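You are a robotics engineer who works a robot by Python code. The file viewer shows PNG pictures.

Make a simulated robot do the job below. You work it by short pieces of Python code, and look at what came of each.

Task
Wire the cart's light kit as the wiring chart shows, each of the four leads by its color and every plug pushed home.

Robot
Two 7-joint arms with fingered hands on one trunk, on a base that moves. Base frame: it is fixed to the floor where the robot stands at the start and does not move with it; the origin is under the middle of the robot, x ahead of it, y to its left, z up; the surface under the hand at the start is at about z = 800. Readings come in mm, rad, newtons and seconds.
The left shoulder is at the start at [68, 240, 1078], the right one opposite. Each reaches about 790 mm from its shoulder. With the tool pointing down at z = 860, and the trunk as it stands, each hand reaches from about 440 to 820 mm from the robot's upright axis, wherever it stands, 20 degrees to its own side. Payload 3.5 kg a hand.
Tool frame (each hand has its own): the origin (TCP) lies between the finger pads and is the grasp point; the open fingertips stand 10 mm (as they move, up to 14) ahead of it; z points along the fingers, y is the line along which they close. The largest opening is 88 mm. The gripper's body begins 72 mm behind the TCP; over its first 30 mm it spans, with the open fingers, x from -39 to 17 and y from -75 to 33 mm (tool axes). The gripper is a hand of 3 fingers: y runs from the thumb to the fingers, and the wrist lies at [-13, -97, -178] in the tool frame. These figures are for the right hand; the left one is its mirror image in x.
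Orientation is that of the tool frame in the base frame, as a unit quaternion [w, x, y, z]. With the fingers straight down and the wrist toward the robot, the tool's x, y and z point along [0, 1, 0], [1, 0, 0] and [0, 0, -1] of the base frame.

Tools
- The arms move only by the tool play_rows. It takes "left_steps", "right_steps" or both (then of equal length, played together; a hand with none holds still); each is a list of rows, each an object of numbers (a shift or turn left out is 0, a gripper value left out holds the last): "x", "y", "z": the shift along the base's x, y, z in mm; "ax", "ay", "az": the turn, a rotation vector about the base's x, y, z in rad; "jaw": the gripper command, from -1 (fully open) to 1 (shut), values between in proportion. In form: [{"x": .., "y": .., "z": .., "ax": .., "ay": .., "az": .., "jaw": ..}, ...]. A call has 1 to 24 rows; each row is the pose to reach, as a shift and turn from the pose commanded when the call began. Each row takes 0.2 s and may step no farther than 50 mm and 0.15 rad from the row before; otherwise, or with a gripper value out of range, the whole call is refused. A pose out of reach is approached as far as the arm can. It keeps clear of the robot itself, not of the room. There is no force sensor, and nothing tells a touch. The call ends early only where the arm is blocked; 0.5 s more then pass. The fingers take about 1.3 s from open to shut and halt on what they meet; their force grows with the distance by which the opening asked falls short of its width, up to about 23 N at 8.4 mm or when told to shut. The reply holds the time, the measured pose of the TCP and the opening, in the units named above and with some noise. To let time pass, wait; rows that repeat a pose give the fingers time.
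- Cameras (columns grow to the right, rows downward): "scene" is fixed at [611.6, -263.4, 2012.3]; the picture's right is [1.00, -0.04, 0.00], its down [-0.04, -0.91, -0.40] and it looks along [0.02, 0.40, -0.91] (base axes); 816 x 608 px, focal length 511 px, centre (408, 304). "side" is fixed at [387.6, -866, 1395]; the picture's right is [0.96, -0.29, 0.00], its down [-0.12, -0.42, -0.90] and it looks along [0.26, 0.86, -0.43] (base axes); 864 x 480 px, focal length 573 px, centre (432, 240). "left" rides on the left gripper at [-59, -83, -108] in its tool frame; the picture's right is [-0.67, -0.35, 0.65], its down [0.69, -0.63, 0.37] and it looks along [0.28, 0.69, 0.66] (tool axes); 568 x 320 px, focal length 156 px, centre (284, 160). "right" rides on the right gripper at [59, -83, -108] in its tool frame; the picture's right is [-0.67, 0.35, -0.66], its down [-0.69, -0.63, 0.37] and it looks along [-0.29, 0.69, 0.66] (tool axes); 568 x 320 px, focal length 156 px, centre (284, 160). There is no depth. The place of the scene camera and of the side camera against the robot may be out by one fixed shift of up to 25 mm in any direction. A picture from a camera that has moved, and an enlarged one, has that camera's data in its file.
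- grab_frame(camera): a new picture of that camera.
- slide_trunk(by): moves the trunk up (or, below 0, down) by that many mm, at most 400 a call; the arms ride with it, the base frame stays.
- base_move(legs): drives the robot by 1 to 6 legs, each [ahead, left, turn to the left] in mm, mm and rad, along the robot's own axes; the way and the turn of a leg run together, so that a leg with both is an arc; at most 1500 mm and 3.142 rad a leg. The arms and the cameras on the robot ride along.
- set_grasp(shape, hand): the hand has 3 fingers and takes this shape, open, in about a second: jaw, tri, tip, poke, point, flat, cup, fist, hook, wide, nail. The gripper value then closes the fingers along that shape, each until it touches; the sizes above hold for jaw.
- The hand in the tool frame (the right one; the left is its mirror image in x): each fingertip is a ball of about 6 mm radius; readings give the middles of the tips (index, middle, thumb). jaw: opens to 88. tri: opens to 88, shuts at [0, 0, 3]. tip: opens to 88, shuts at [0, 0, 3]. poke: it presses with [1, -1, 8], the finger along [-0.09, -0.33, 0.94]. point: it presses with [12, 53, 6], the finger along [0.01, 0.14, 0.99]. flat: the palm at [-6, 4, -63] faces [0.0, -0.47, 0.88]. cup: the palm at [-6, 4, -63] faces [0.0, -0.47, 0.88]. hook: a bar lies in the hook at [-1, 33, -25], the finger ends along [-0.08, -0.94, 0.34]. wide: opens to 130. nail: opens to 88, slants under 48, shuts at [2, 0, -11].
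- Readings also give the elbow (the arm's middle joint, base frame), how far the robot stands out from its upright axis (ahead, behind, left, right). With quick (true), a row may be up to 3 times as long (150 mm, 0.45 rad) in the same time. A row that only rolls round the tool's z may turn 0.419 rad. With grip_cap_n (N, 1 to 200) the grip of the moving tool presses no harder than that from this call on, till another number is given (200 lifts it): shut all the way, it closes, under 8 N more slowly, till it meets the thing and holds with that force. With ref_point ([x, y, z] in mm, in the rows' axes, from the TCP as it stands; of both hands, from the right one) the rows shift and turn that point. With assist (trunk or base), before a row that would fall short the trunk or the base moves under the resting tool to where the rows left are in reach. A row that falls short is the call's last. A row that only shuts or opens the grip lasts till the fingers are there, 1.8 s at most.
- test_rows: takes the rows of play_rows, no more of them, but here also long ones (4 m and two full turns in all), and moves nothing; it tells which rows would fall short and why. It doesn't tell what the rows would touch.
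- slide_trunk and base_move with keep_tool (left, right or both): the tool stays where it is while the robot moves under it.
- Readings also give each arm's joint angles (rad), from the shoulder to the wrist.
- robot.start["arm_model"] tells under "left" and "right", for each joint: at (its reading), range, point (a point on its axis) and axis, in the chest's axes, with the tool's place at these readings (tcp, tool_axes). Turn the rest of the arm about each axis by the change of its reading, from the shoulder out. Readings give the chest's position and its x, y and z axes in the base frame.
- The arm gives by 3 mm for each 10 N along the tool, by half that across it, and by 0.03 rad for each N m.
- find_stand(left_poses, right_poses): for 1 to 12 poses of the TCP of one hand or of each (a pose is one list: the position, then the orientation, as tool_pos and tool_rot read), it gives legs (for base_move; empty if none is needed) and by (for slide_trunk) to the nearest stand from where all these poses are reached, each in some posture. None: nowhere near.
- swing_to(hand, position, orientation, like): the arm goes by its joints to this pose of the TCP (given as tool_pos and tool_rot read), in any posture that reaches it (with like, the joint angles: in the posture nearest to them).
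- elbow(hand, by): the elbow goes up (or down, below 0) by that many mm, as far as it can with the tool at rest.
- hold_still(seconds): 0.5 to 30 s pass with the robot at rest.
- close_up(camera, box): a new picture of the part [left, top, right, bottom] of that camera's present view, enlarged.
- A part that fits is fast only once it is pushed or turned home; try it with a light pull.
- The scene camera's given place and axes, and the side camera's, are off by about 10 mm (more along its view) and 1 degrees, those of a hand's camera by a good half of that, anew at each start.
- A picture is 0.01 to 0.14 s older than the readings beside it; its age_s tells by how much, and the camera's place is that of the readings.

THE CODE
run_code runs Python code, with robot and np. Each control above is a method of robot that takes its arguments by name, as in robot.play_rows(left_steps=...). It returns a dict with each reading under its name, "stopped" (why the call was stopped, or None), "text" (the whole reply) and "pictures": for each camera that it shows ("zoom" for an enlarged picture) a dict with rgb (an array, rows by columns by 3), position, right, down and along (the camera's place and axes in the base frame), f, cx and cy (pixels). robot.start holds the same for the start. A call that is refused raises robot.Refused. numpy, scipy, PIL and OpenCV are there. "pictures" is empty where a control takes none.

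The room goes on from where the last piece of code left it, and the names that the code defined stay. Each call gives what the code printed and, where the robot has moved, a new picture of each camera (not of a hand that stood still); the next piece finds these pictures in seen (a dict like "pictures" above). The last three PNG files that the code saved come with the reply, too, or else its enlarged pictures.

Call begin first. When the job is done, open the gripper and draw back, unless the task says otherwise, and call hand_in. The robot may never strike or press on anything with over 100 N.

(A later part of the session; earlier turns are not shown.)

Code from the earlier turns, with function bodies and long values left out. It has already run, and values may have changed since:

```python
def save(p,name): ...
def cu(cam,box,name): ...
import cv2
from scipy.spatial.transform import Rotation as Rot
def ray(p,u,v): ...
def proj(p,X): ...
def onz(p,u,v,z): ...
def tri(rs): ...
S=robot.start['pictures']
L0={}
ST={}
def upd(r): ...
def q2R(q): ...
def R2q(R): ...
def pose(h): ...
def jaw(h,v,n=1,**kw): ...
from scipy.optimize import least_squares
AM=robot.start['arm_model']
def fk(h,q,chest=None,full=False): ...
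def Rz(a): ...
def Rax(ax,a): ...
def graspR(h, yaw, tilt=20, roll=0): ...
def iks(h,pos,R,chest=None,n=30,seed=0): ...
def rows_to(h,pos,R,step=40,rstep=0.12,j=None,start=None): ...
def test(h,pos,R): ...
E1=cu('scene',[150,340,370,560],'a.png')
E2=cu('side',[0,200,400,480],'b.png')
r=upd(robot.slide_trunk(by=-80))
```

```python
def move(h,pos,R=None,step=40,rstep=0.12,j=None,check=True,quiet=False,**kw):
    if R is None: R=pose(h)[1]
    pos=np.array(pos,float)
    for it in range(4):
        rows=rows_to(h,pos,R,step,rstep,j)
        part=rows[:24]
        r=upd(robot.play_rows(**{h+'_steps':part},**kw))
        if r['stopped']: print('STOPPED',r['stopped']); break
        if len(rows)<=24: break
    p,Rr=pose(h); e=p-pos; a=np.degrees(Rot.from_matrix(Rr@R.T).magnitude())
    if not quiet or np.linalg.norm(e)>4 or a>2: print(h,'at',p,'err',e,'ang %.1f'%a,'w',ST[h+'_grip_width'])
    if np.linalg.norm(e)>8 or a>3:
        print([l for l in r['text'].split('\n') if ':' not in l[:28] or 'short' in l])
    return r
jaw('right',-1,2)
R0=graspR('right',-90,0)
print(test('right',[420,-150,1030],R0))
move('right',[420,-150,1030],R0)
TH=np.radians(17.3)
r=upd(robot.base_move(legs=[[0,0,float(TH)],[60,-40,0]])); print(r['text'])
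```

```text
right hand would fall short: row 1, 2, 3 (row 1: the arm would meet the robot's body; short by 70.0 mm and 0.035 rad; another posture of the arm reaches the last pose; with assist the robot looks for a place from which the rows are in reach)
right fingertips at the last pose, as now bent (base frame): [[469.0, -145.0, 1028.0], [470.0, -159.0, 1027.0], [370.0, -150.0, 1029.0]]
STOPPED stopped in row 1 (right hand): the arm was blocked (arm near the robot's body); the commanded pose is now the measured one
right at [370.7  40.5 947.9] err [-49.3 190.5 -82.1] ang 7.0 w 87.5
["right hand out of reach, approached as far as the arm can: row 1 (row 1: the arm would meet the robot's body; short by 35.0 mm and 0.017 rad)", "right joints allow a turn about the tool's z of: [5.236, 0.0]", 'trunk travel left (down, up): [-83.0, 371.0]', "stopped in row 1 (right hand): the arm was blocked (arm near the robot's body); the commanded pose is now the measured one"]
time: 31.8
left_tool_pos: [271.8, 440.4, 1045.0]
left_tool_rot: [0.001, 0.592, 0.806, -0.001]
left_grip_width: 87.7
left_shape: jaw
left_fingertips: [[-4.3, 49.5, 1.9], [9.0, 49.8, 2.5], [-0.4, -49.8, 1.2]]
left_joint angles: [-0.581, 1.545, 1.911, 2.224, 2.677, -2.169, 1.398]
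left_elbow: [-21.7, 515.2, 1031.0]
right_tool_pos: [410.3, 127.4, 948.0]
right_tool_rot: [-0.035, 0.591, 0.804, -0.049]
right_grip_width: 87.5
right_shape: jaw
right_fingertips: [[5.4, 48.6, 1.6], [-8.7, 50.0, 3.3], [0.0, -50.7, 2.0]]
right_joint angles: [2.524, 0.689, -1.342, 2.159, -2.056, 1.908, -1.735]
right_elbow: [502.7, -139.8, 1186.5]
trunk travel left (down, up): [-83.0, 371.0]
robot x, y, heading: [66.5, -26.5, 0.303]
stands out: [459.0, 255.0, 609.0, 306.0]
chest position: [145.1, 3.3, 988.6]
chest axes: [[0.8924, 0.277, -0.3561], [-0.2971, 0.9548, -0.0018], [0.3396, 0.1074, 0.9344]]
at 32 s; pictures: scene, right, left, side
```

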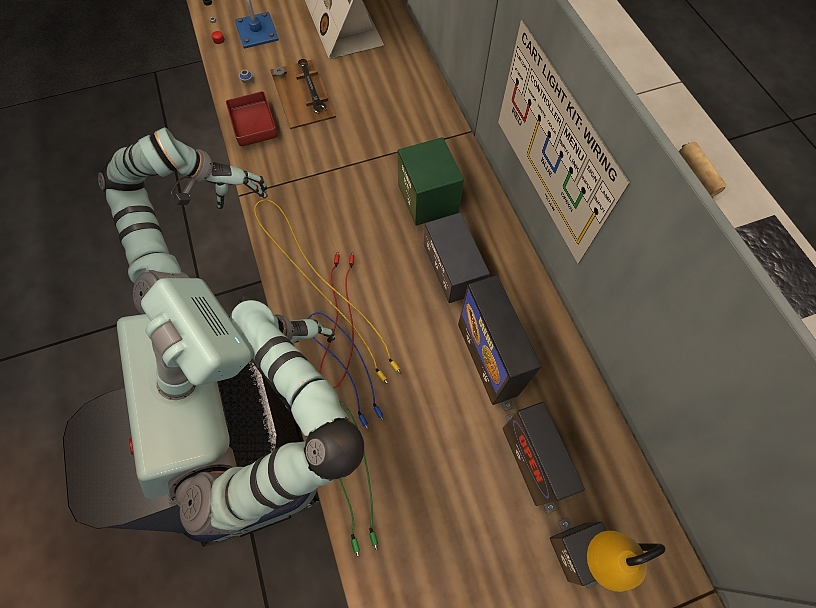

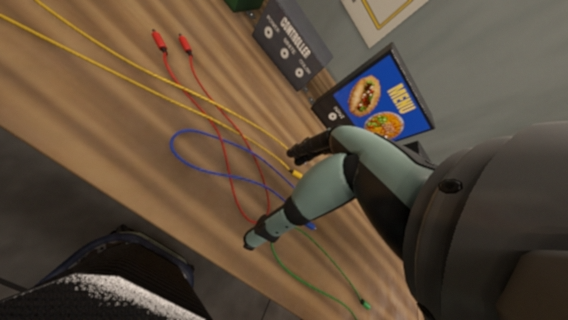

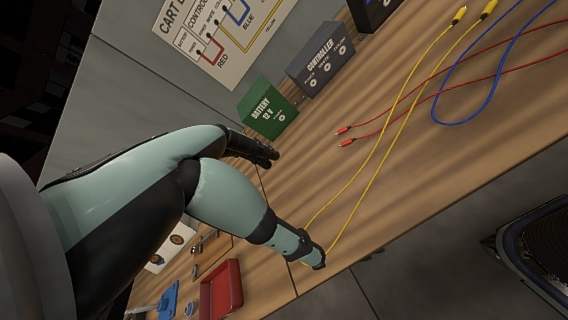

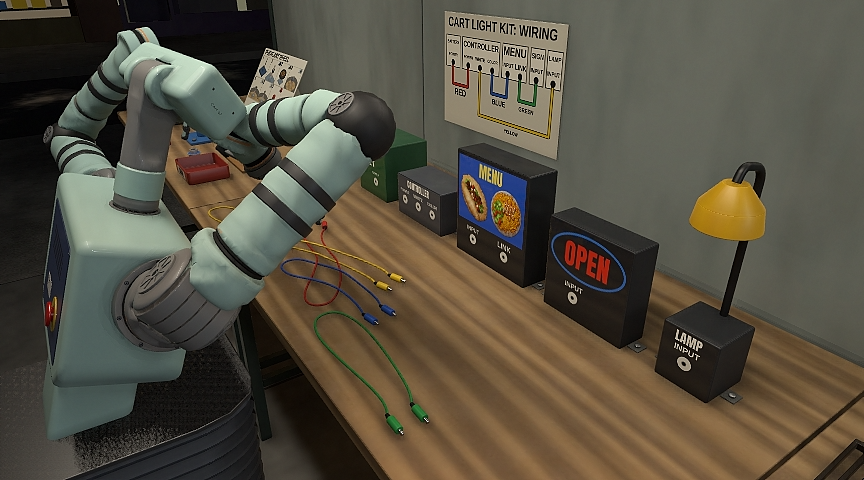

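```python
U=np.array([np.cos(TH),np.sin(TH),0]);V=np.array([-np.sin(TH),np.cos(TH),0]);Z=np.array([0,0,1.])
def T(u,v,z): return U*u+V*v+Z*z
def uv(X): return np.array([X@U,X@V,X[2]])
class Halt(Exception): pass
def move(h,pos,R=None,step=40,rstep=0.12,j=None,check=True,quiet=False,**kw):
    if R is None: R=pose(h)[1]
    pos=np.array(pos,float)
    if check:
        t=test(h,pos,R)
        if 'fall short' in t and 'would fall short' in t: raise Halt(t)
    for it in range(6):
        rows=rows_to(h,pos,R,step,rstep,j)
        r=upd(robot.play_rows(**{h+'_steps':rows[:24]},**kw))
        if r['stopped']: raise Halt(r['text'])
        if len(rows)<=24: break
    p,Rr=pose(h); e=p-pos; a=np.degrees(Rot.from_matrix(Rr@R.T).magnitude())
    if not quiet or np.linalg.norm(e)>4 or a>2: print(h,'at uv',uv(p),'err',uv(e),'ang %.1f'%a,'w',ST[h+'_grip_width'])
    if np.linalg.norm(e)>12 or a>5: raise Halt(r['text'])
    return r
print(uv(pose('right')[0]),uv(pose('left')[0]))
R0=graspR('right',17.3-90,0)
print(test('right',T(560,-40,940),pose('right')[1]))
move('right',T(560,-40,940))
print(test('right',T(600,-280,950),R0))
move('right',T(600,-280,950),R0)
print(ST['right_joint angles'],ST['chest position'])
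```

```text
[429.62  -0.38 948.  ] [ 390.47  339.65 1045.  ]
every row is in reach
right fingertips at the last pose, as now bent (base frame): [[592.0, 148.0, 932.0], [597.0, 135.0, 931.0], [500.0, 114.0, 945.0]]
right at uv [562.07 -42.89 938.  ] err [ 2.07 -2.89 -2.  ] ang 0.2 w 87.5
every row is in reach
right fingertips at the last pose, as now bent (base frame): [[699.0, -67.0, 950.0], [705.0, -80.0, 949.0], [606.0, -102.0, 951.0]]
right at uv [ 598.18 -277.02  952.4 ] err [-1.82  2.98  2.4 ] ang 0.2 w 87.5
[2.279, 1.609, -1.536, 2.166, -2.128, 1.501, -2.473] [144.6, 3.6, 988.4]
at 35 s; pictures: scene, right, side
```

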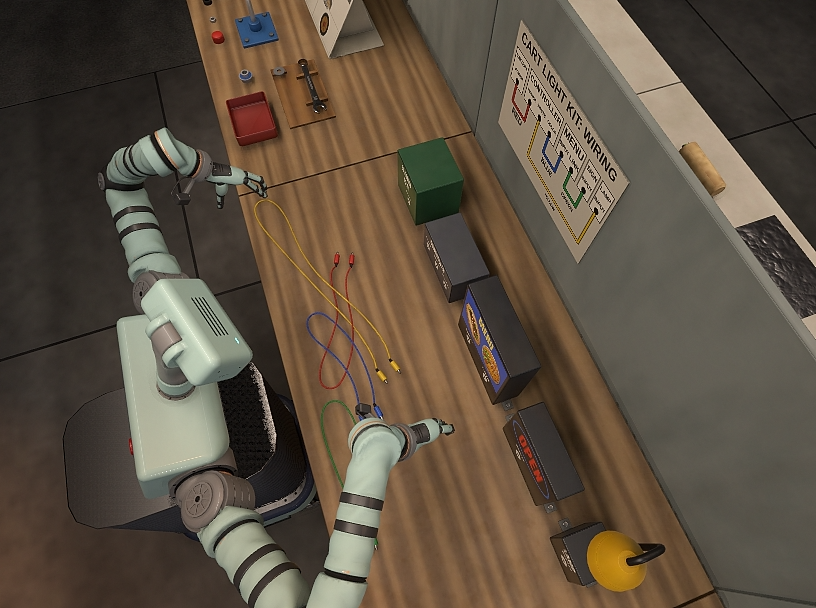

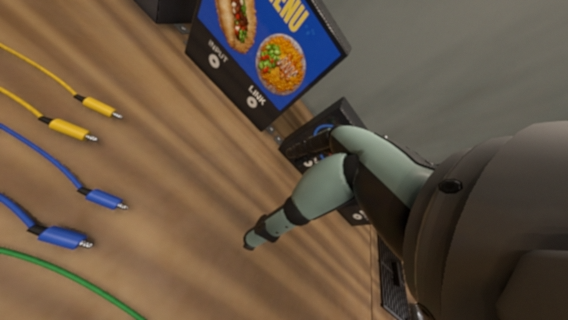

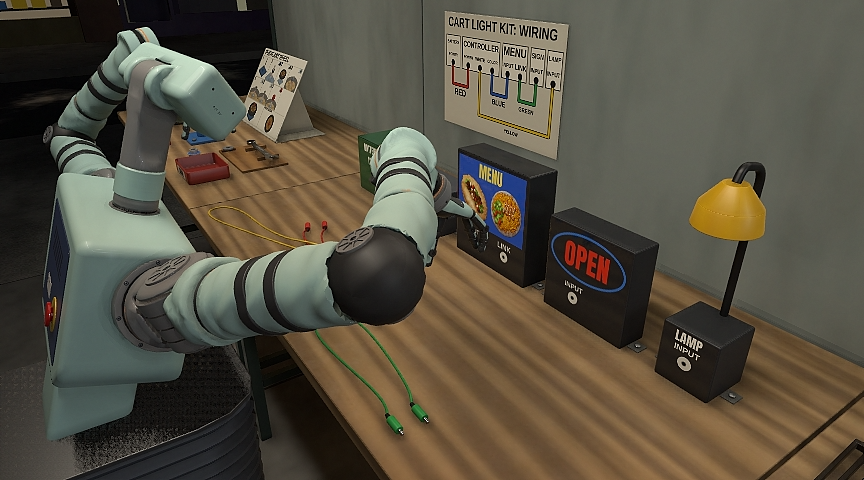

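```python
SOCK=['bat','cP','cW','cC','mI','mL','sI','lI']
LM={k:L0[k].copy() for k in SOCK}
def grab(cam):
    return robot.grab_frame(camera=cam)['pictures'][cam]
SZ={'scene':(816,608),'side':(864,480),'left':(568,320),'right':(568,320)}
def zoom_at(cam,u,v,k=6):
    W,H=SZ[cam]; w,h=W/k,H/k
    l=min(max(u-w/2,0),W-w); t=min(max(v-h/2,0),H-h)
    p=robot.close_up(camera=cam,box=[int(round(l)),int(round(t)),int(round(l+w)),int(round(t+h))])['pictures']['zoom']
    p=dict(p);p['cam']=cam
    return p
def rings(p):
    im=np.asarray(p['rgb']).astype(np.float32); g=cv2.GaussianBlur(im.min(2),(0,0),0.8)
    out=[]
    for th in [70,90,110,130]:
        m=(g>th).astype(np.uint8)
        cs,hi=cv2.findContours(m,cv2.RETR_CCOMP,cv2.CHAIN_APPROX_NONE)
        if hi is None: continue
        for c,hh in zip(cs,hi[0]):
            if hh[3]!=-1 or len(c)<30: continue
            (x,y),(a,b),an=cv2.fitEllipse(c); A=cv2.contourArea(c)
            if A<60 or abs(A/(np.pi*a*b/4)-1)>0.04 or min(a,b)/max(a,b)<0.2: continue
            pts=c[:,0,:]-np.array([x,y]); ca,sa=np.cos(np.radians(an)),np.sin(np.radians(an))
            rr=np.hypot((pts@[ca,sa])/(a/2),(pts@[-sa,ca])/(b/2))
            if rr.std()*min(a,b)/2>0.7: continue
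            mm=np.zeros_like(m); cv2.drawContours(mm,[c],-1,1,-1)
            fill=m[mm>0].mean()
            if fill<0.72: continue
            if g[int(round(y)),int(round(x))]>0.85*np.median(g[mm>0]): continue
            out.append((x+0.5,y+0.5,a,b,an,th,float(np.median(g[mm>0]))))
    res=[]
    for o in out:
        same=[q for q in out if np.hypot(q[0]-o[0],q[1]-o[1])<4]
        best=min(same,key=lambda q:abs(q[5]-0.62*q[6]))
        if best not in res: res.append(best)
    return res
p=grab('right')
for k in ['mI','mL','lI']: print(k,proj(p,LM[k]))
z=zoom_at('right',235,82); print({k:v for k,v in z.items() if k!='rgb'}); print(rings(z)); save(z,'a.png')
pp,Rr=pose('right'); print(Rr.T@(p['position']-pp),Rr.T@p['right'],Rr.T@p['down'],Rr.T@p['along'])
z=zoom_at('right',85,220); save(z,'b.png')
z=zoom_at('scene',485,365); print(rings(z)); save(z,'c.png')
```

```text
mI [221.76  52.15]
mL [262.88  98.45]
lI [370.57 220.49]
{'position': array([ 558.1,  -56.9, 1059.2]), 'right': array([ 0.53, -0.54,  0.65]), 'down': array([-0.39, -0.84, -0.37]), 'along': array([ 0.75, -0.06, -0.66]), 'f': 924.7, 'cx': 574.4, 'cy': 622.2, 'age_s': 0.042, 'cam': 'right'}
[(384.9013671875, 279.6854553222656, 48.39984130859375, 67.38395690917969, 146.02517700195312, 90, 134.233154296875), (160.57168579101562, 36.44508361816406, 49.94010925292969, 82.110107421875, 153.52420043945312, 90, 133.8809814453125)]
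[  57.14  -81.88 -106.86] [-0.67  0.35 -0.65] [-0.69 -0.63  0.37] [-0.28  0.69  0.66]
[(406.91497802734375, 377.859619140625, 12.886938095092773, 57.23392868041992, 159.85150146484375, 70, 128.32965087890625), (308.9043273925781, 150.8358917236328, 12.141929626464844, 54.00785827636719, 160.98329162597656, 70, 128.36654663085938)]
at 35 s; pictures: a.png, b.png, c.png
```

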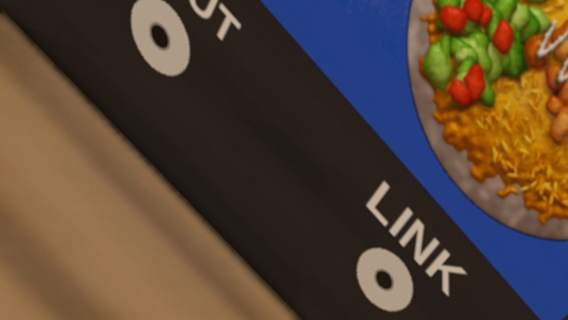

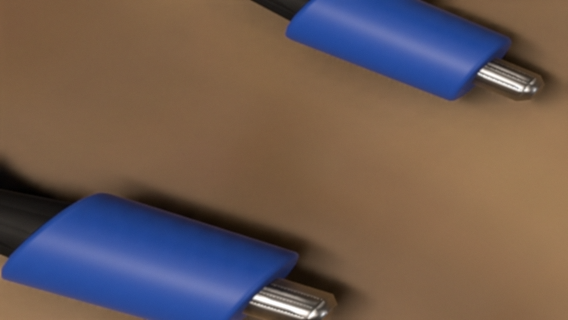

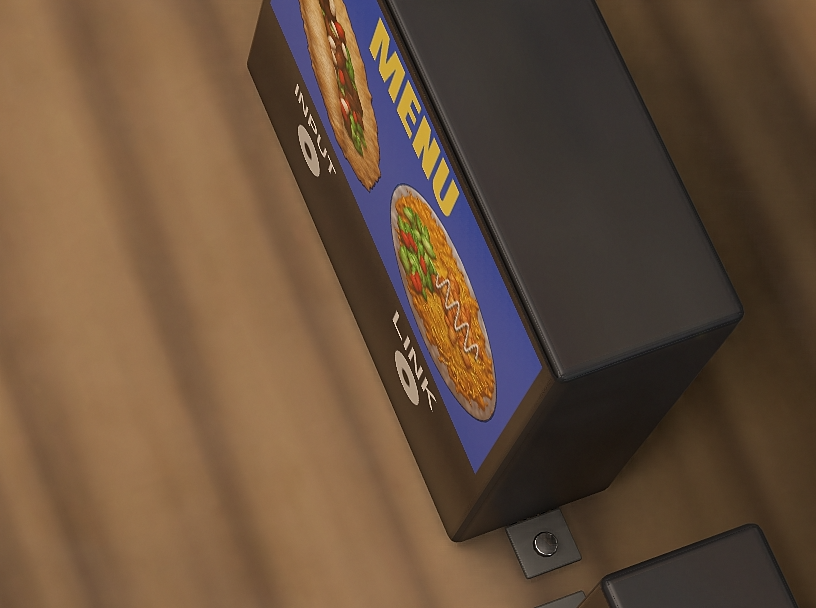

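```python
def now():
    return upd(robot.hold_still(seconds=0.5))
for i in range(3):
    now(); p=grab('right'); pp,Rr=pose('right'); print(pp,Rr.T@(p['position']-pp))
OBS=[]
def camM(p): return np.stack([p['right'],p['down'],p['along']],1)
def observe(cam,pred,keys=SOCK,tol=22,fix=lambda p:p,store=True):
    p=grab(cam); p=dict(p); p['cam']=cam; W,H=SZ[cam]; got=[]; out=[]
    pf=fix(p)
    for k in keys:
        if (pred[k]-pf['position'])@pf['along']<60: continue
        u,v=proj(pf,pred[k])
        if not(8<u<W-8 and 8<v<H-8): continue
        z=zoom_at(cam,u,v); zf=fix(z); best=None
        for r in rings(z):
            if min(r[0],r[1],W-r[0],H-r[1])<max(r[2],r[3])/2: continue
            o,d=ray(zf,r[0],r[1]); e=np.linalg.norm(np.cross(pred[k]-o,d))
            if e<tol and (best is None or e<best[0]): best=(e,r)
        if best:
            r=best[1]
            ob=dict(cam=cam,k=k,pos=np.array(z['position']),M=camM(z),xy=np.array([(r[0]-z['cx'])/z['f'],(r[1]-z['cy'])/z['f']]),ab=(r[2]/z['f'],r[3]/z['f']),base=tuple(ST['robot x, y, heading']))
            out.append(ob)
            if store: OBS.append(ob)
            got.append((k,round(best[0],1)))
    print(cam,got); return out
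PRED={k:L0[k]+np.array([-3,0,-20]) for k in SOCK}
observe('scene',L0);observe('side',L0);observe('right',PRED);observe('left',PRED)
```

```text
[653.4 -86.9 952.9] [  57.23  -81.85 -106.86]
[653.3 -86.8 952.9] [  57.23  -81.85 -106.86]
[653.3 -86.8 952.9] [  57.23  -81.85 -106.86]
scene [('cP', np.float64(1.3)), ('cW', np.float64(1.5)), ('cC', np.float64(1.8)), ('mI', np.float64(1.9)), ('mL', np.float64(2.1)), ('sI', np.float64(1.9))]
side [('mL', np.float64(2.5)), ('sI', np.float64(2.8)), ('lI', np.float64(2.6))]
right [('mI', np.float64(3.0)), ('mL', np.float64(9.1)), ('lI', np.float64(17.5))]
left [('cC', np.float64(21.1))]
at 37 s; pictures: scene, side, 098_zoom.png, 099_zoom.png, 100_zoom.png
```

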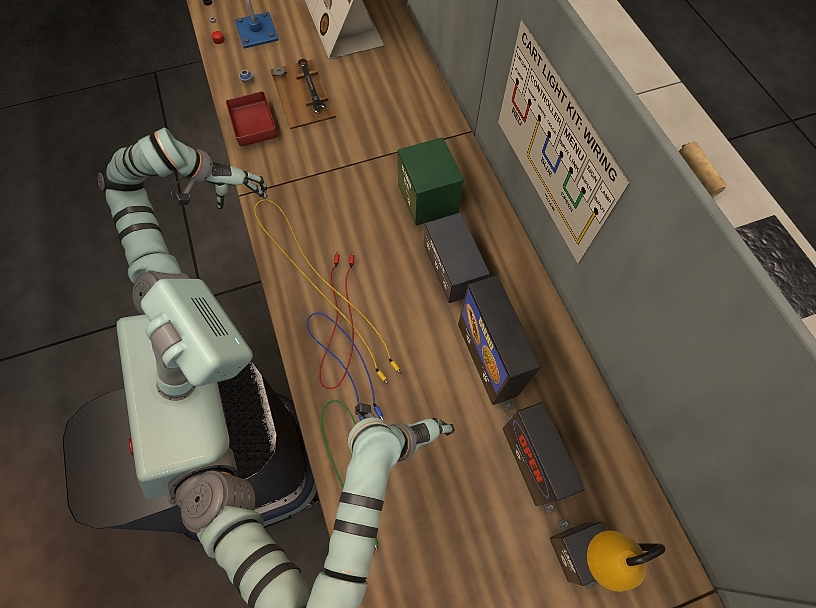

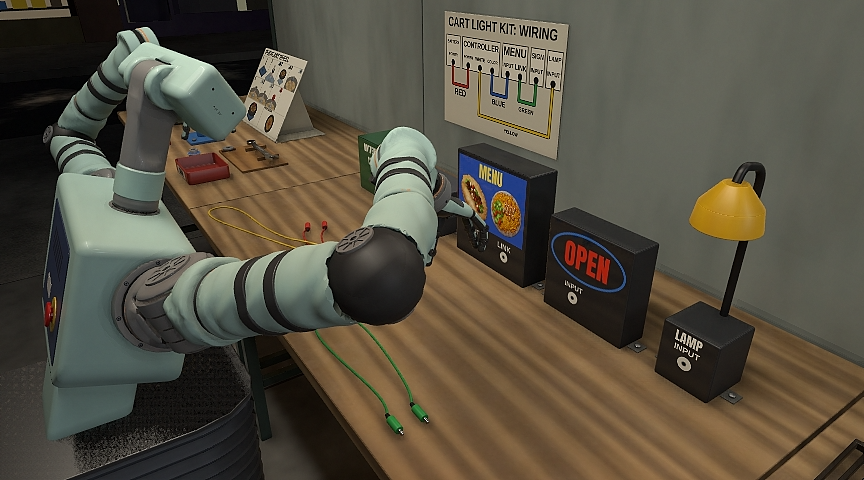

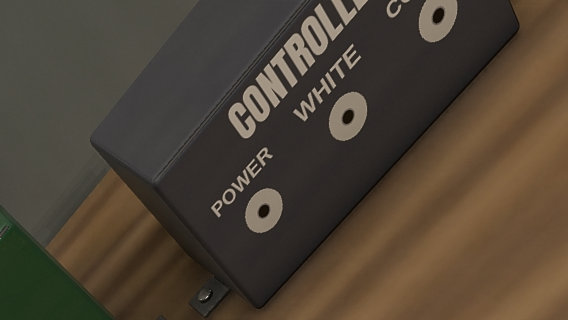

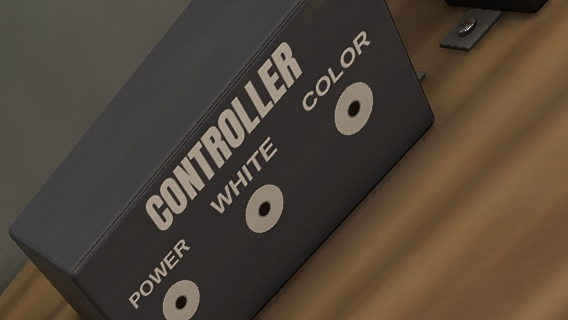

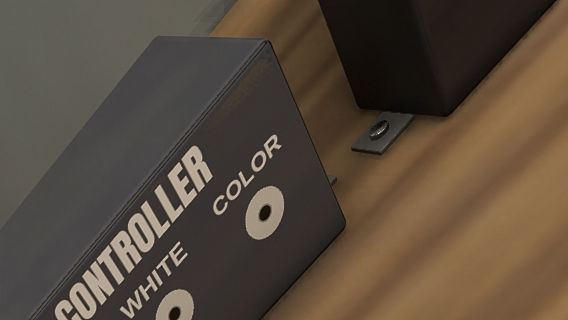

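```python
OBS=[o for o in OBS if o['cam'] in('scene','side')]
def obs_hand(h,pred,keys=SOCK,tol=22,fix=lambda p:p):
    now(); o=observe(h,pred,keys,tol,fix); pp,Rr=pose(h)
    for x in o: x['tp']=pp; x['tR']=Rr; x['q']=np.array(ST[h+'_joint angles'])
    if o: print('   cam in tool',Rr.T@(o[0]['pos']-pp))
ISO=['bat','mI','mL','sI','lI']
obs_hand('right',PRED,ISO,40)
for (u,v,z,yaw,tilt) in [(620,-330,950,-110,0),(620,-400,950,-70,0),(600,-300,940,-40,15),(620,-230,930,0,20)]:
    move('right',T(u,v,z),graspR('right',17.3+yaw,tilt))
    obs_hand('right',PRED,ISO,40)
for k in ISO:
    rs=[]
    for o in OBS:
        if o['k']==k and o['cam']=='right':
            d=o['M']@np.r_[o['xy'],1]; rs.append((o['pos'],d/np.linalg.norm(d)))
    if len(rs)>1: X,e=tri(rs); print(k,X,X-L0[k],e)
save(grab('right'),'a.png')
```

```text
right [('mI', np.float64(2.9)), ('mL', np.float64(9.0)), ('lI', np.float64(17.5))]
   cam in tool [  57.14  -81.88 -106.86]
right at uv [ 621.65 -329.78  949.1 ] err [ 1.65  0.22 -0.9 ] ang 0.4 w 87.5
right [('mL', np.float64(4.8)), ('sI', np.float64(14.2))]
   cam in tool [  57.06  -82.29 -108.07]
Traceback (most recent call last):
  File "code13", line 10, in <module>
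    move('right',T(u,v,z),graspR('right',17.3+yaw,tilt))
    ~~~~^^^^^^^^^^^^^^^^^^^^^^^^^^^^^^^^^^^^^^^^^^^^^^^^
  File "code10", line 11, in move
    if 'fall short' in t and 'would fall short' in t: raise Halt(t)
                                                      ^^^^^^^^^^^^^
Halt: right hand would fall short: row 3 (row 3: joint 7 at its end (1 is at the shoulder); short by 18.0 mm and 0.175 rad; another posture of the arm reaches the last pose; with assist the robot looks for a place from which the rows are in reach)
right fingertips at the last pose, as now bent (base frame): [[746.0, -164.0, 948.0], [755.0, -175.0, 947.0], [671.0, -228.0, 949.0]]
at 39 s; pictures: scene, right, side, 112_zoom.png, 113_zoom.png, 114_zoom.png
```

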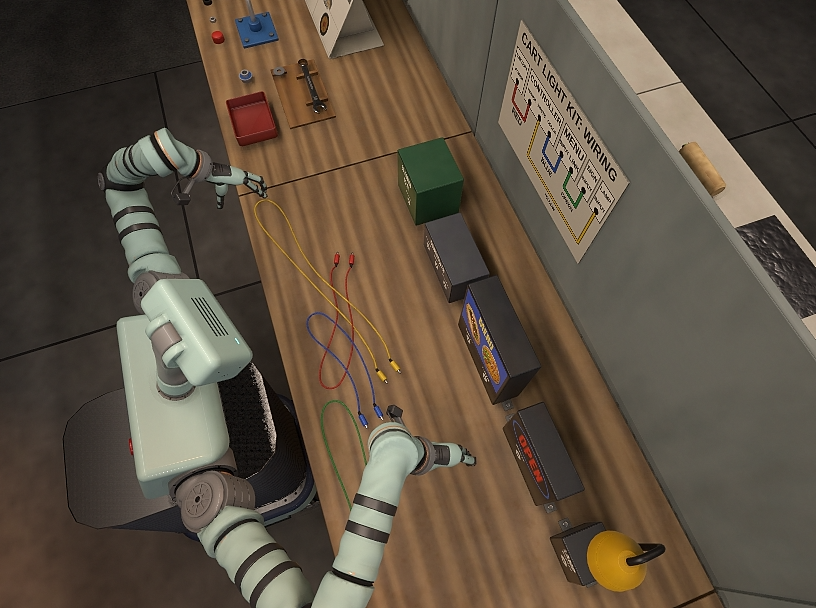

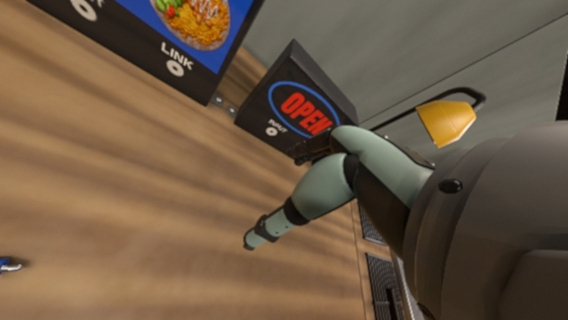

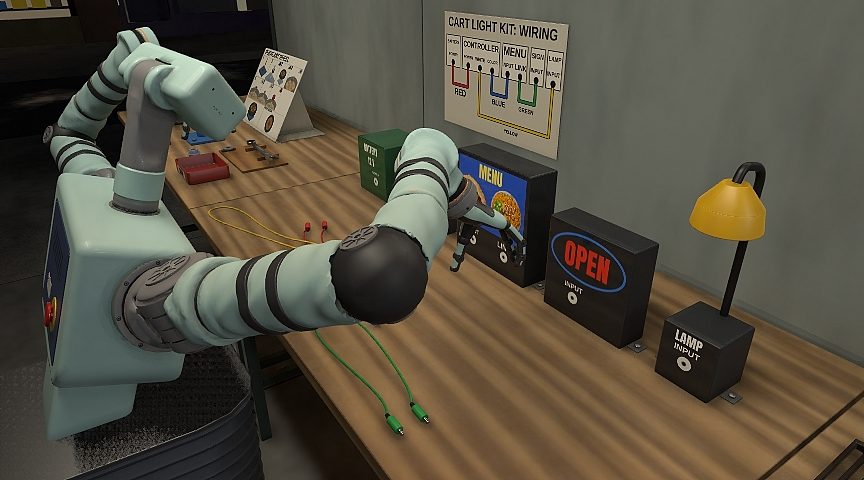

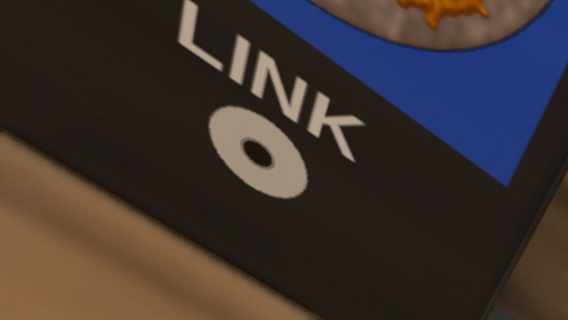

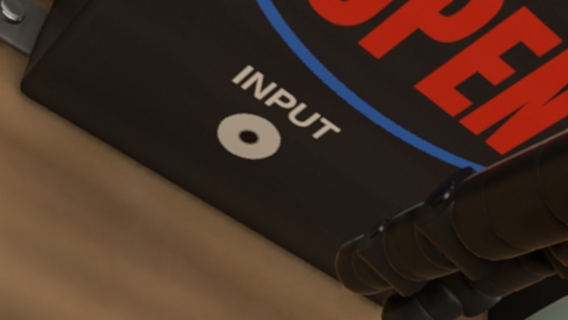

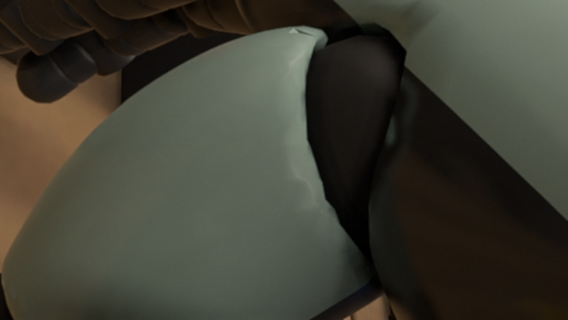

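```python
print(ST['right_joint angles'],ST['chest position'],uv(np.array(ST['chest position'])))
for nm,pos,yaw in [('y',T(561,-102,825),-72),('g',T(435,-427,825),-97),('mid',T(620,-300,930),-50),('mL',T(750,-197,865),0),('sI',T(750,-378,865),0)]:
    R=graspR('right',17.3+yaw)
    print(nm)
    for q in iks('right',np.array(pos),R,n=16): print('   ',q,'elbow',uv(fk('right',q,full=True)[2][3]))
```

```text
[2.279, 1.597, -1.587, 2.063, -2.29, 1.696, -2.339] [144.7, 3.2, 988.5] [139.11 -39.97 988.5 ]
y
    [ 2.09  0.86 -1.55  2.21  1.63 -1.9   2.05] elbow [ 479.94 -362.1  1069.56]
    [ 2.2   0.85 -1.67  2.21 -2.64  1.77 -2.2 ] elbow [ 473.79 -353.66 1097.55]
    [ 0.92 -0.35 -0.24  2.16  0.49 -2.73  0.81] elbow [ 321.99 -134.82  746.01]
    [ 1.75  0.79 -1.19  2.2   1.71 -2.32  2.09] elbow [ 487.18 -370.33  979.52]
g
mid
    [ 1.45  1.54 -0.67  2.11 -2.2   1.5   2.9 ] elbow [ 340.34 -540.79 1026.65]
    [ 2.47 -0.35  1.9   2.13 -0.52 -1.95 -1.41] elbow [ 402.76  -61.4  1074.83]
    [ 1.21  1.3  -0.28  2.09 -2.48  1.85  2.68] elbow [ 367.6  -526.36  958.79]
    [ 1.46  1.54 -0.68  2.11  1.81 -1.49  0.63] elbow [ 339.67 -540.87 1028.43]
    [ 1.16  1.17 -0.16  2.09  1.85 -2.03  0.75] elbow [ 381.36 -511.28  928.05]
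    [-0.08  2.36  0.55  2.    1.95 -0.75  0.36] elbow [ 285.79 -484.55 1170.57]
    [ 2.17 -0.39  1.55  2.13  1.27  2.32  0.37] elbow [ 423.64  -69.64 1005.49]
mL
    [ 2.19 -0.13  1.93  1.29  1.4   2.21  0.05] elbow [ 464.95 -130.46 1027.62]
    [ 2.19 -0.13  1.92  1.29 -0.17 -2.22 -1.52] elbow [ 465.06 -130.36 1026.18]
    [ 1.79  1.07 -1.21  1.29 -1.44  1.2   1.65] elbow [ 453.7  -438.37 1015.62]
    [ 1.55  0.93 -0.73  1.28 -1.9   1.5   1.62] elbow [ 459.9  -426.42  954.18]
    [ 2.47  0.89 -2.51  1.28 -2.74 -0.84 -1.67] elbow [ 446.11 -362.48 1149.67]
    [ 1.39  0.59 -0.13  1.27  1.85 -2.02 -0.47] elbow [ 469.24 -364.33  882.18]
    [ 1.54  0.05  0.71  1.28  1.45 -2.78 -0.39] elbow [ 474.9  -217.98  876.41]
sI
    [ 2.1   0.35  1.99  1.01  1.15  2.33 -0.22] elbow [ 499.37 -270.32 1040.67]
    [ 2.09  0.34  1.96  1.01 -0.21 -2.36 -1.61] elbow [ 499.89 -269.74 1037.  ]
    [ 1.69  1.26 -1.17  1.01 -1.33  1.5   1.08] elbow [ 414.9  -486.9  1014.66]
    [ 1.43  1.09 -0.51  1.   -1.93  1.81  1.06] elbow [ 425.38 -474.84  955.82]
    [ 2.27  1.18 -2.37  1.   -2.82 -1.27 -1.67] elbow [ 422.96 -447.87 1103.22]
    [ 1.36  0.94 -0.16  0.99  2.17 -2.05 -0.81] elbow [ 437.18 -452.8   925.14]
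at 39 s; pictures: none, as the robot has not moved
```

```python
def ik_near(h,pos,R,q0,chest=None):
    rg=np.array(AM[h]['range']); q0=np.clip(np.array(q0,float),rg[:,0]+1e-3,rg[:,1]-1e-3)
    def res(q):
        p,Rr=fk(h,q,chest); return np.r_[(p-pos),200*Rot.from_matrix(Rr@R.T).as_rotvec(),0.5*(q-q0)]
    s=least_squares(res,q0,bounds=(rg[:,0],rg[:,1])); return s.x,np.linalg.norm(s.fun[:6])
move('right',T(560,-340,1040),graspR('right',17.3-95,0))
q0=np.array(ST['right_joint angles']); print(q0)
Rm=graspR('right',17.3-60,15); pm=T(560,-340,1040)
q1,e=ik_near('right',pm,Rm,[1.6,1.54,-.9,2.11,1.81,-1.49,.9]); print(q1,e)
for s in np.linspace(0,1,11):
    p,R,P=fk('right',q0+(q1-q0)*s,full=True); print(uv(p),uv(P[6]),uv(P[3]))
```

```text
right at uv [ 557.37 -341.81 1041.1 ] err [-2.63 -1.81  1.1 ] ang 0.5 w 87.5
[ 2.45  1.78 -1.44  2.08 -2.06  1.82 -2.79]
[ 1.82  1.76 -0.76  2.06  2.25 -1.74  0.78] 0.0011801041816694865
[ 554.08 -342.63 1041.52] [ 489.43 -351.35 1175.29] [ 273.31 -543.23 1112.76]
[ 544.18 -259.85 1059.06] [ 487.57 -330.27 1177.32] [ 275.28 -543.48 1110.72]
[ 526.62 -191.08 1112.41] [ 483.04 -311.89 1187.62] [ 277.13 -543.8  1108.51]
[ 518.82 -158.23 1191.45] [ 479.79 -301.24 1204.75] [ 278.85 -544.19 1106.16]
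[ 534.89 -169.51 1268.75] [ 481.51 -300.82 1223.39] [ 280.43 -544.65 1103.66]
[ 574.89 -214.72 1312.95] [ 489.28 -309.46 1236.5 ] [ 281.85 -545.19 1101.02]
[ 623.07 -271.32 1305.62] [ 500.56 -322.91 1238.67] [ 283.1  -545.79 1098.26]
[ 656.28 -317.01 1250.6 ] [ 510.3  -336.06 1228.7 ] [ 284.17 -546.47 1095.38]
[ 656.77 -340.48 1170.46] [ 513.42 -345.36 1210.16] [ 285.05 -547.21 1092.39]
[ 621.   -344.36 1093.47] [ 507.42 -350.18 1189.45] [ 285.73 -548.01 1089.31]
[ 560. -340. 1040.] [ 493.66 -352.49 1172.63] [ 286.21 -548.88 1086.15]
at 40 s; pictures: scene, right, side
```

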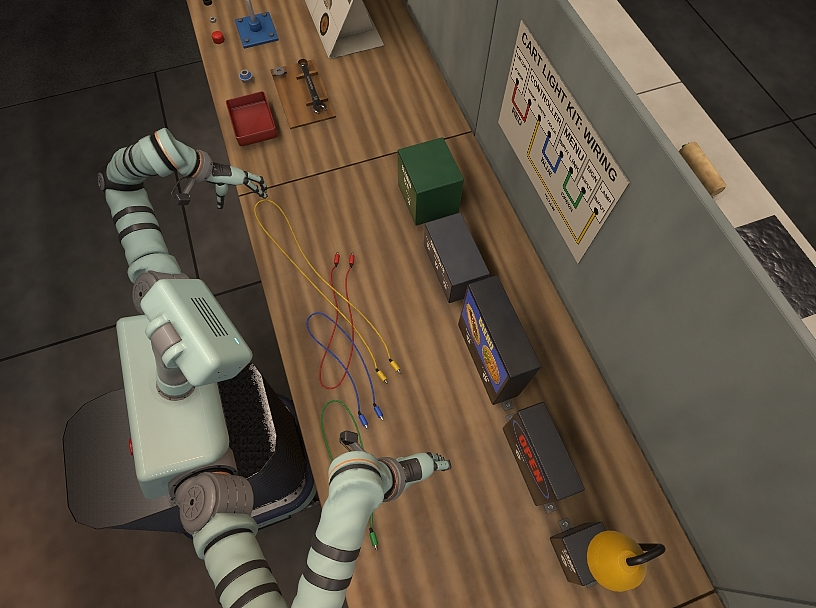

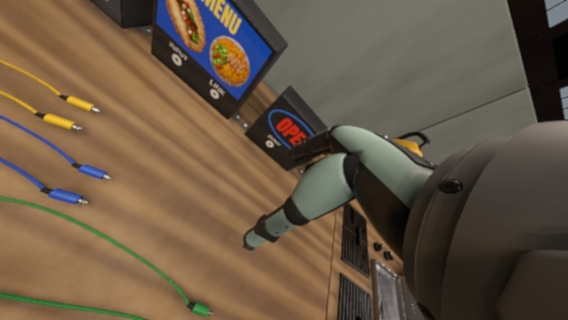

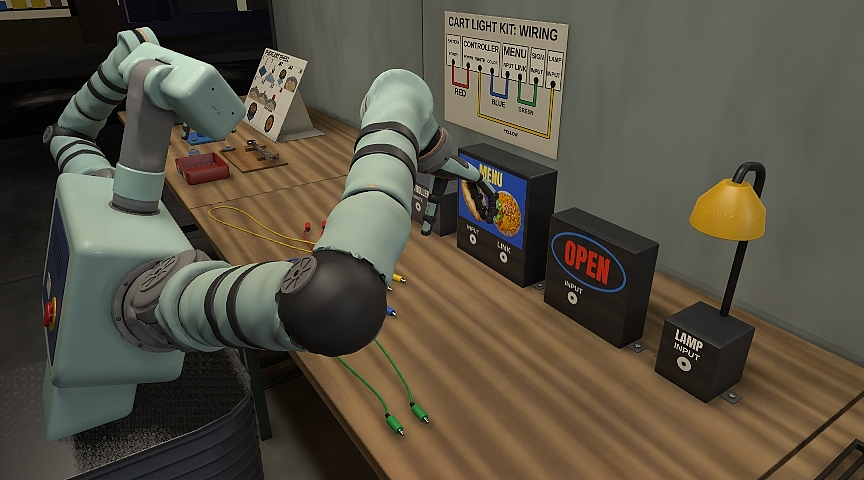

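```python
obs_hand('right',PRED,ISO,40)
try:
    r=upd(robot.swing_to(hand='right',position=[float(x) for x in pm],orientation=R2q(Rm),like=[float(x) for x in q1])); print(r['text'])
except robot.Refused as e: print('refused',e)
save(grab('scene'),'a.png')
```

```text
right [('mI', np.float64(1.7)), ('mL', np.float64(5.9)), ('sI', np.float64(12.5))]
   cam in tool [  59.75  -81.98 -107.42]
time: 46.0
left_tool_pos: [272.9, 438.9, 1045.6]
left_tool_rot: [0.0, 0.592, 0.806, 0.0]
left_grip_width: 87.7
left_shape: jaw
left_fingertips: [[-4.3, 49.5, 1.9], [9.0, 49.8, 2.5], [-0.4, -49.8, 1.2]]
left_joint angles: [-0.576, 1.541, 1.89, 2.229, 2.662, -2.155, 1.388]
left_elbow: [-20.5, 510.0, 1036.2]
right_tool_pos: [635.1, -159.2, 1039.4]
right_tool_rot: [0.12, 0.362, 0.923, -0.049]
right_grip_width: 87.5
right_shape: jaw
right_fingertips: [[5.4, 48.6, 1.6], [-8.7, 50.0, 3.3], [0.0, -50.7, 2.0]]
right_joint angles: [1.772, 1.759, -0.707, 2.061, 2.25, -1.745, 0.789]
right_elbow: [431.7, -439.6, 1087.3]
trunk travel left (down, up): [-83.0, 371.0]
robot x, y, heading: [66.3, -26.4, 0.303]
stands out: [562.0, 255.0, 608.0, 575.0]
chest position: [144.9, 1.9, 992.2]
chest axes: [[0.8936, 0.278, -0.3523], [-0.2972, 0.9548, -0.0002], [0.3363, 0.1049, 0.9359]]
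at 46 s; pictures: scene, right, side, a.png
```

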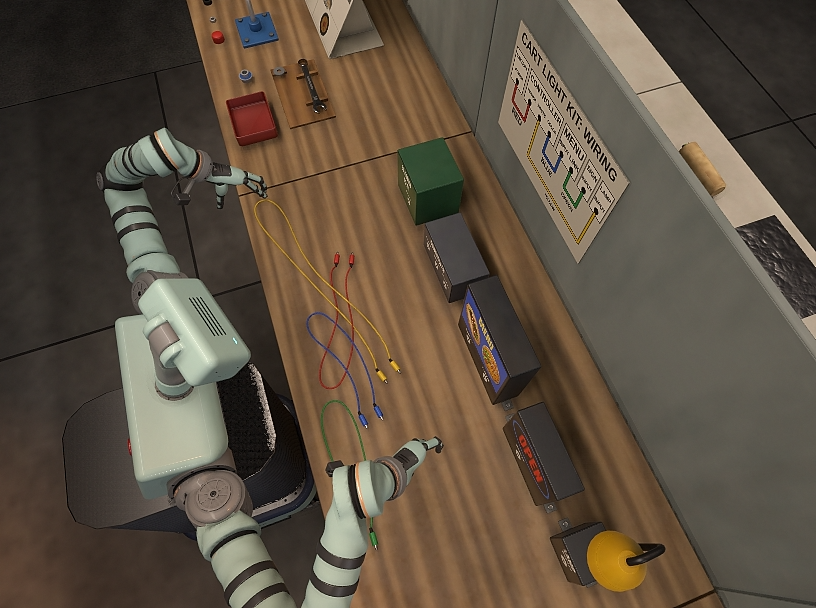

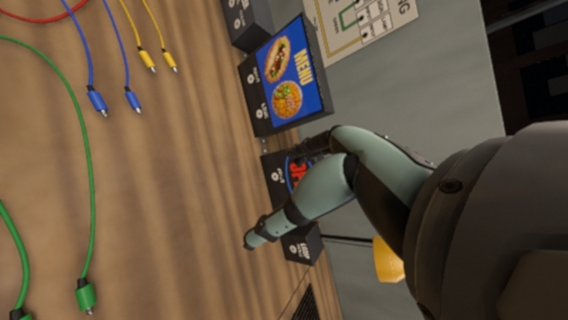

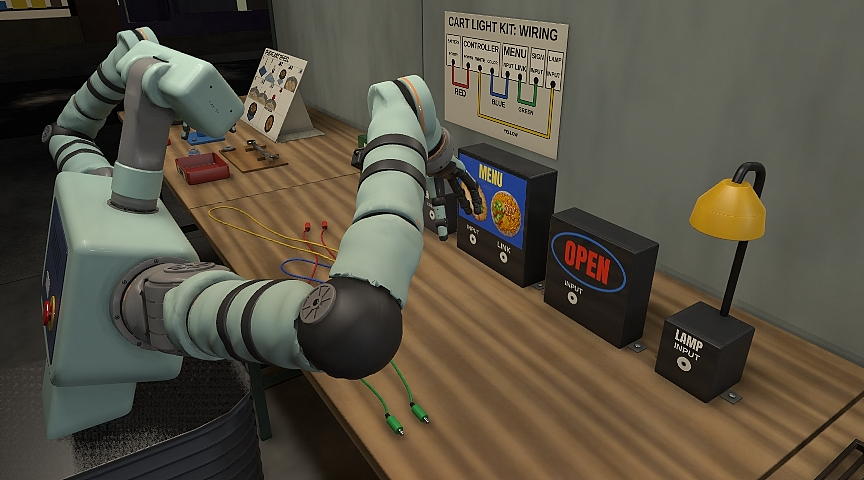

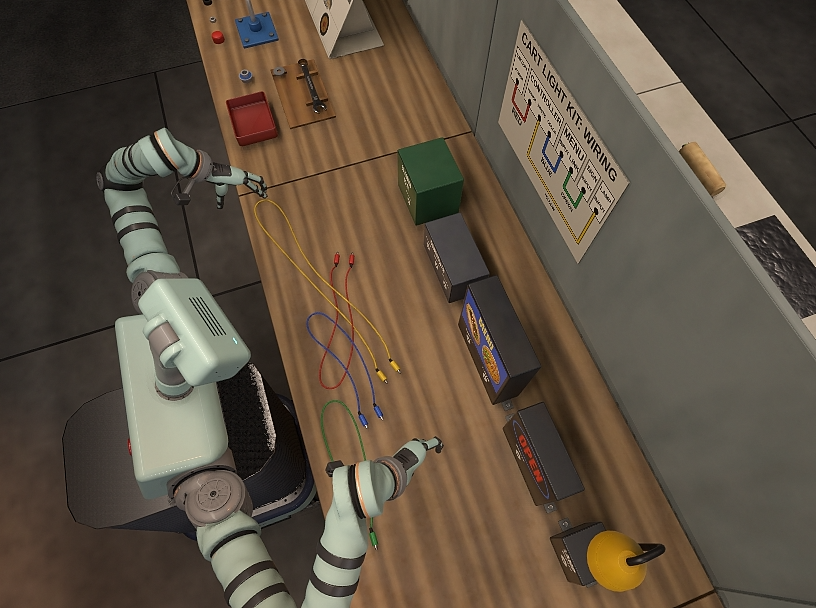

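```python
obs_hand('right',PRED,ISO,40)
for (u,v,z,yaw,tilt) in [(620,-420,950,-50,10),(660,-400,920,-15,20),(670,-330,910,0,20),(660,-220,910,0,20),(640,-120,920,-10,25),(620,-100,940,-45,10),(620,-200,940,-70,0)]:
    try: move('right',T(u,v,z),graspR('right',17.3+yaw,tilt))
    except Halt as e: print(e); continue
    print(ST['right_joint angles'])
    obs_hand('right',PRED,ISO,40)
    if v==-330: save(grab('right'),'a.png'); save(grab('side'),'b.png'); save(grab('scene'),'c.png')
for k in ISO:
    rs=[]
    for o in OBS:
        if o['k']==k and o['cam']=='right':
            d=o['M']@np.r_[o['xy'],1]; rs.append((o['pos'],d/np.linalg.norm(d)))
    if len(rs)>1: X,e=tri(rs); print(k,X,X-L0[k],e)
```

```text
right [('mI', np.float64(1.7)), ('mL', np.float64(6.3)), ('sI', np.float64(12.7)), ('lI', np.float64(17.0))]
   cam in tool [  58.23  -80.9  -108.84]
right at uv [ 624.15 -418.96  949.6 ] err [ 4.15  1.04 -0.4 ] ang 0.4 w 87.5
[1.422, 1.82, -0.789, 1.785, 2.264, -1.279, 0.019]
right [('mI', np.float64(6.6)), ('mL', np.float64(3.5)), ('lI', np.float64(14.7))]
   cam in tool [  57.49  -84.51 -108.71]
right at uv [ 657.69 -400.71  918.9 ] err [-2.31 -0.71 -1.1 ] ang 0.8 w 87.5
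[1.356, 1.651, -0.757, 1.6, 2.501, -1.328, -0.764]
right [('bat', np.float64(11.4)), ('mI', np.float64(7.9)), ('mL', np.float64(6.6))]
   cam in tool [  58.37  -83.67 -109.84]
right at uv [ 668.82 -328.66  909.8 ] err [-1.18  1.34 -0.2 ] ang 0.5 w 87.5
[1.445, 1.45, -0.766, 1.571, 2.498, -1.468, -0.794]
right [('bat', np.float64(11.7)), ('sI', np.float64(7.7))]
   cam in tool [  57.91  -85.25 -108.39]
right at uv [ 658.72 -219.52  912.4 ] err [-1.28  0.48  2.4 ] ang 0.2 w 87.5
[1.587, 1.307, -0.859, 1.745, 2.276, -1.335, -0.506]
right [('bat', np.float64(10.3))]
   cam in tool [  57.89  -84.77 -108.02]
right at uv [ 640.25 -120.76  920.5 ] err [ 0.25 -0.76  0.5 ] ang 0.4 w 87.5
[1.792, 1.171, -1.016, 1.962, 1.834, -1.22, 0.068]
right [('bat', np.float64(7.2)), ('mL', np.float64(17.0))]
   cam in tool [  57.79  -83.7  -109.63]
right at uv [620.87 -98.59 939.3 ] err [ 0.87  1.41 -0.7 ] ang 0.5 w 87.5
[2.042, 1.087, -1.196, 1.953, 1.836, -1.464, 0.993]
right [('bat', np.float64(5.1))]
   cam in tool [  58.1   -85.28 -109.17]
right at uv [ 620.69 -199.71  939.  ] err [ 0.69  0.29 -1.  ] ang 0.3 w 87.5
[1.991, 1.391, -1.203, 2.058, 1.868, -1.457, 1.285]
right [('mI', np.float64(7.3)), ('sI', np.float64(18.4))]
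   cam in tool [  57.94  -83.22 -109.95]
bat [655.24 552.08 853.6 ] [  5.23  23.63 -32.11] [1.9, 1.9, 0.3, 2.3, 1.8]
mI [780.5  152.78 849.45] [  7.5   14.25 -32.4 ] [1.4, 2.0, 1.0, 1.0, 1.4, 1.9]
mL [810.7   60.13 846.93] [  8.98  16.39 -35.46] [1.0, 3.2, 2.3, 1.5, 0.9, 1.8, 4.3]
sI [ 864.14 -115.55  847.72] [  8.8   13.05 -33.33] [1.7, 2.0, 1.7, 3.1, 0.9]
lI [ 925.73 -322.65  849.76] [  6.51  11.68 -31.29] [0.8, 1.2, 1.5]
at 60 s; pictures: scene, right, side, a.png, b.png, c.png
```

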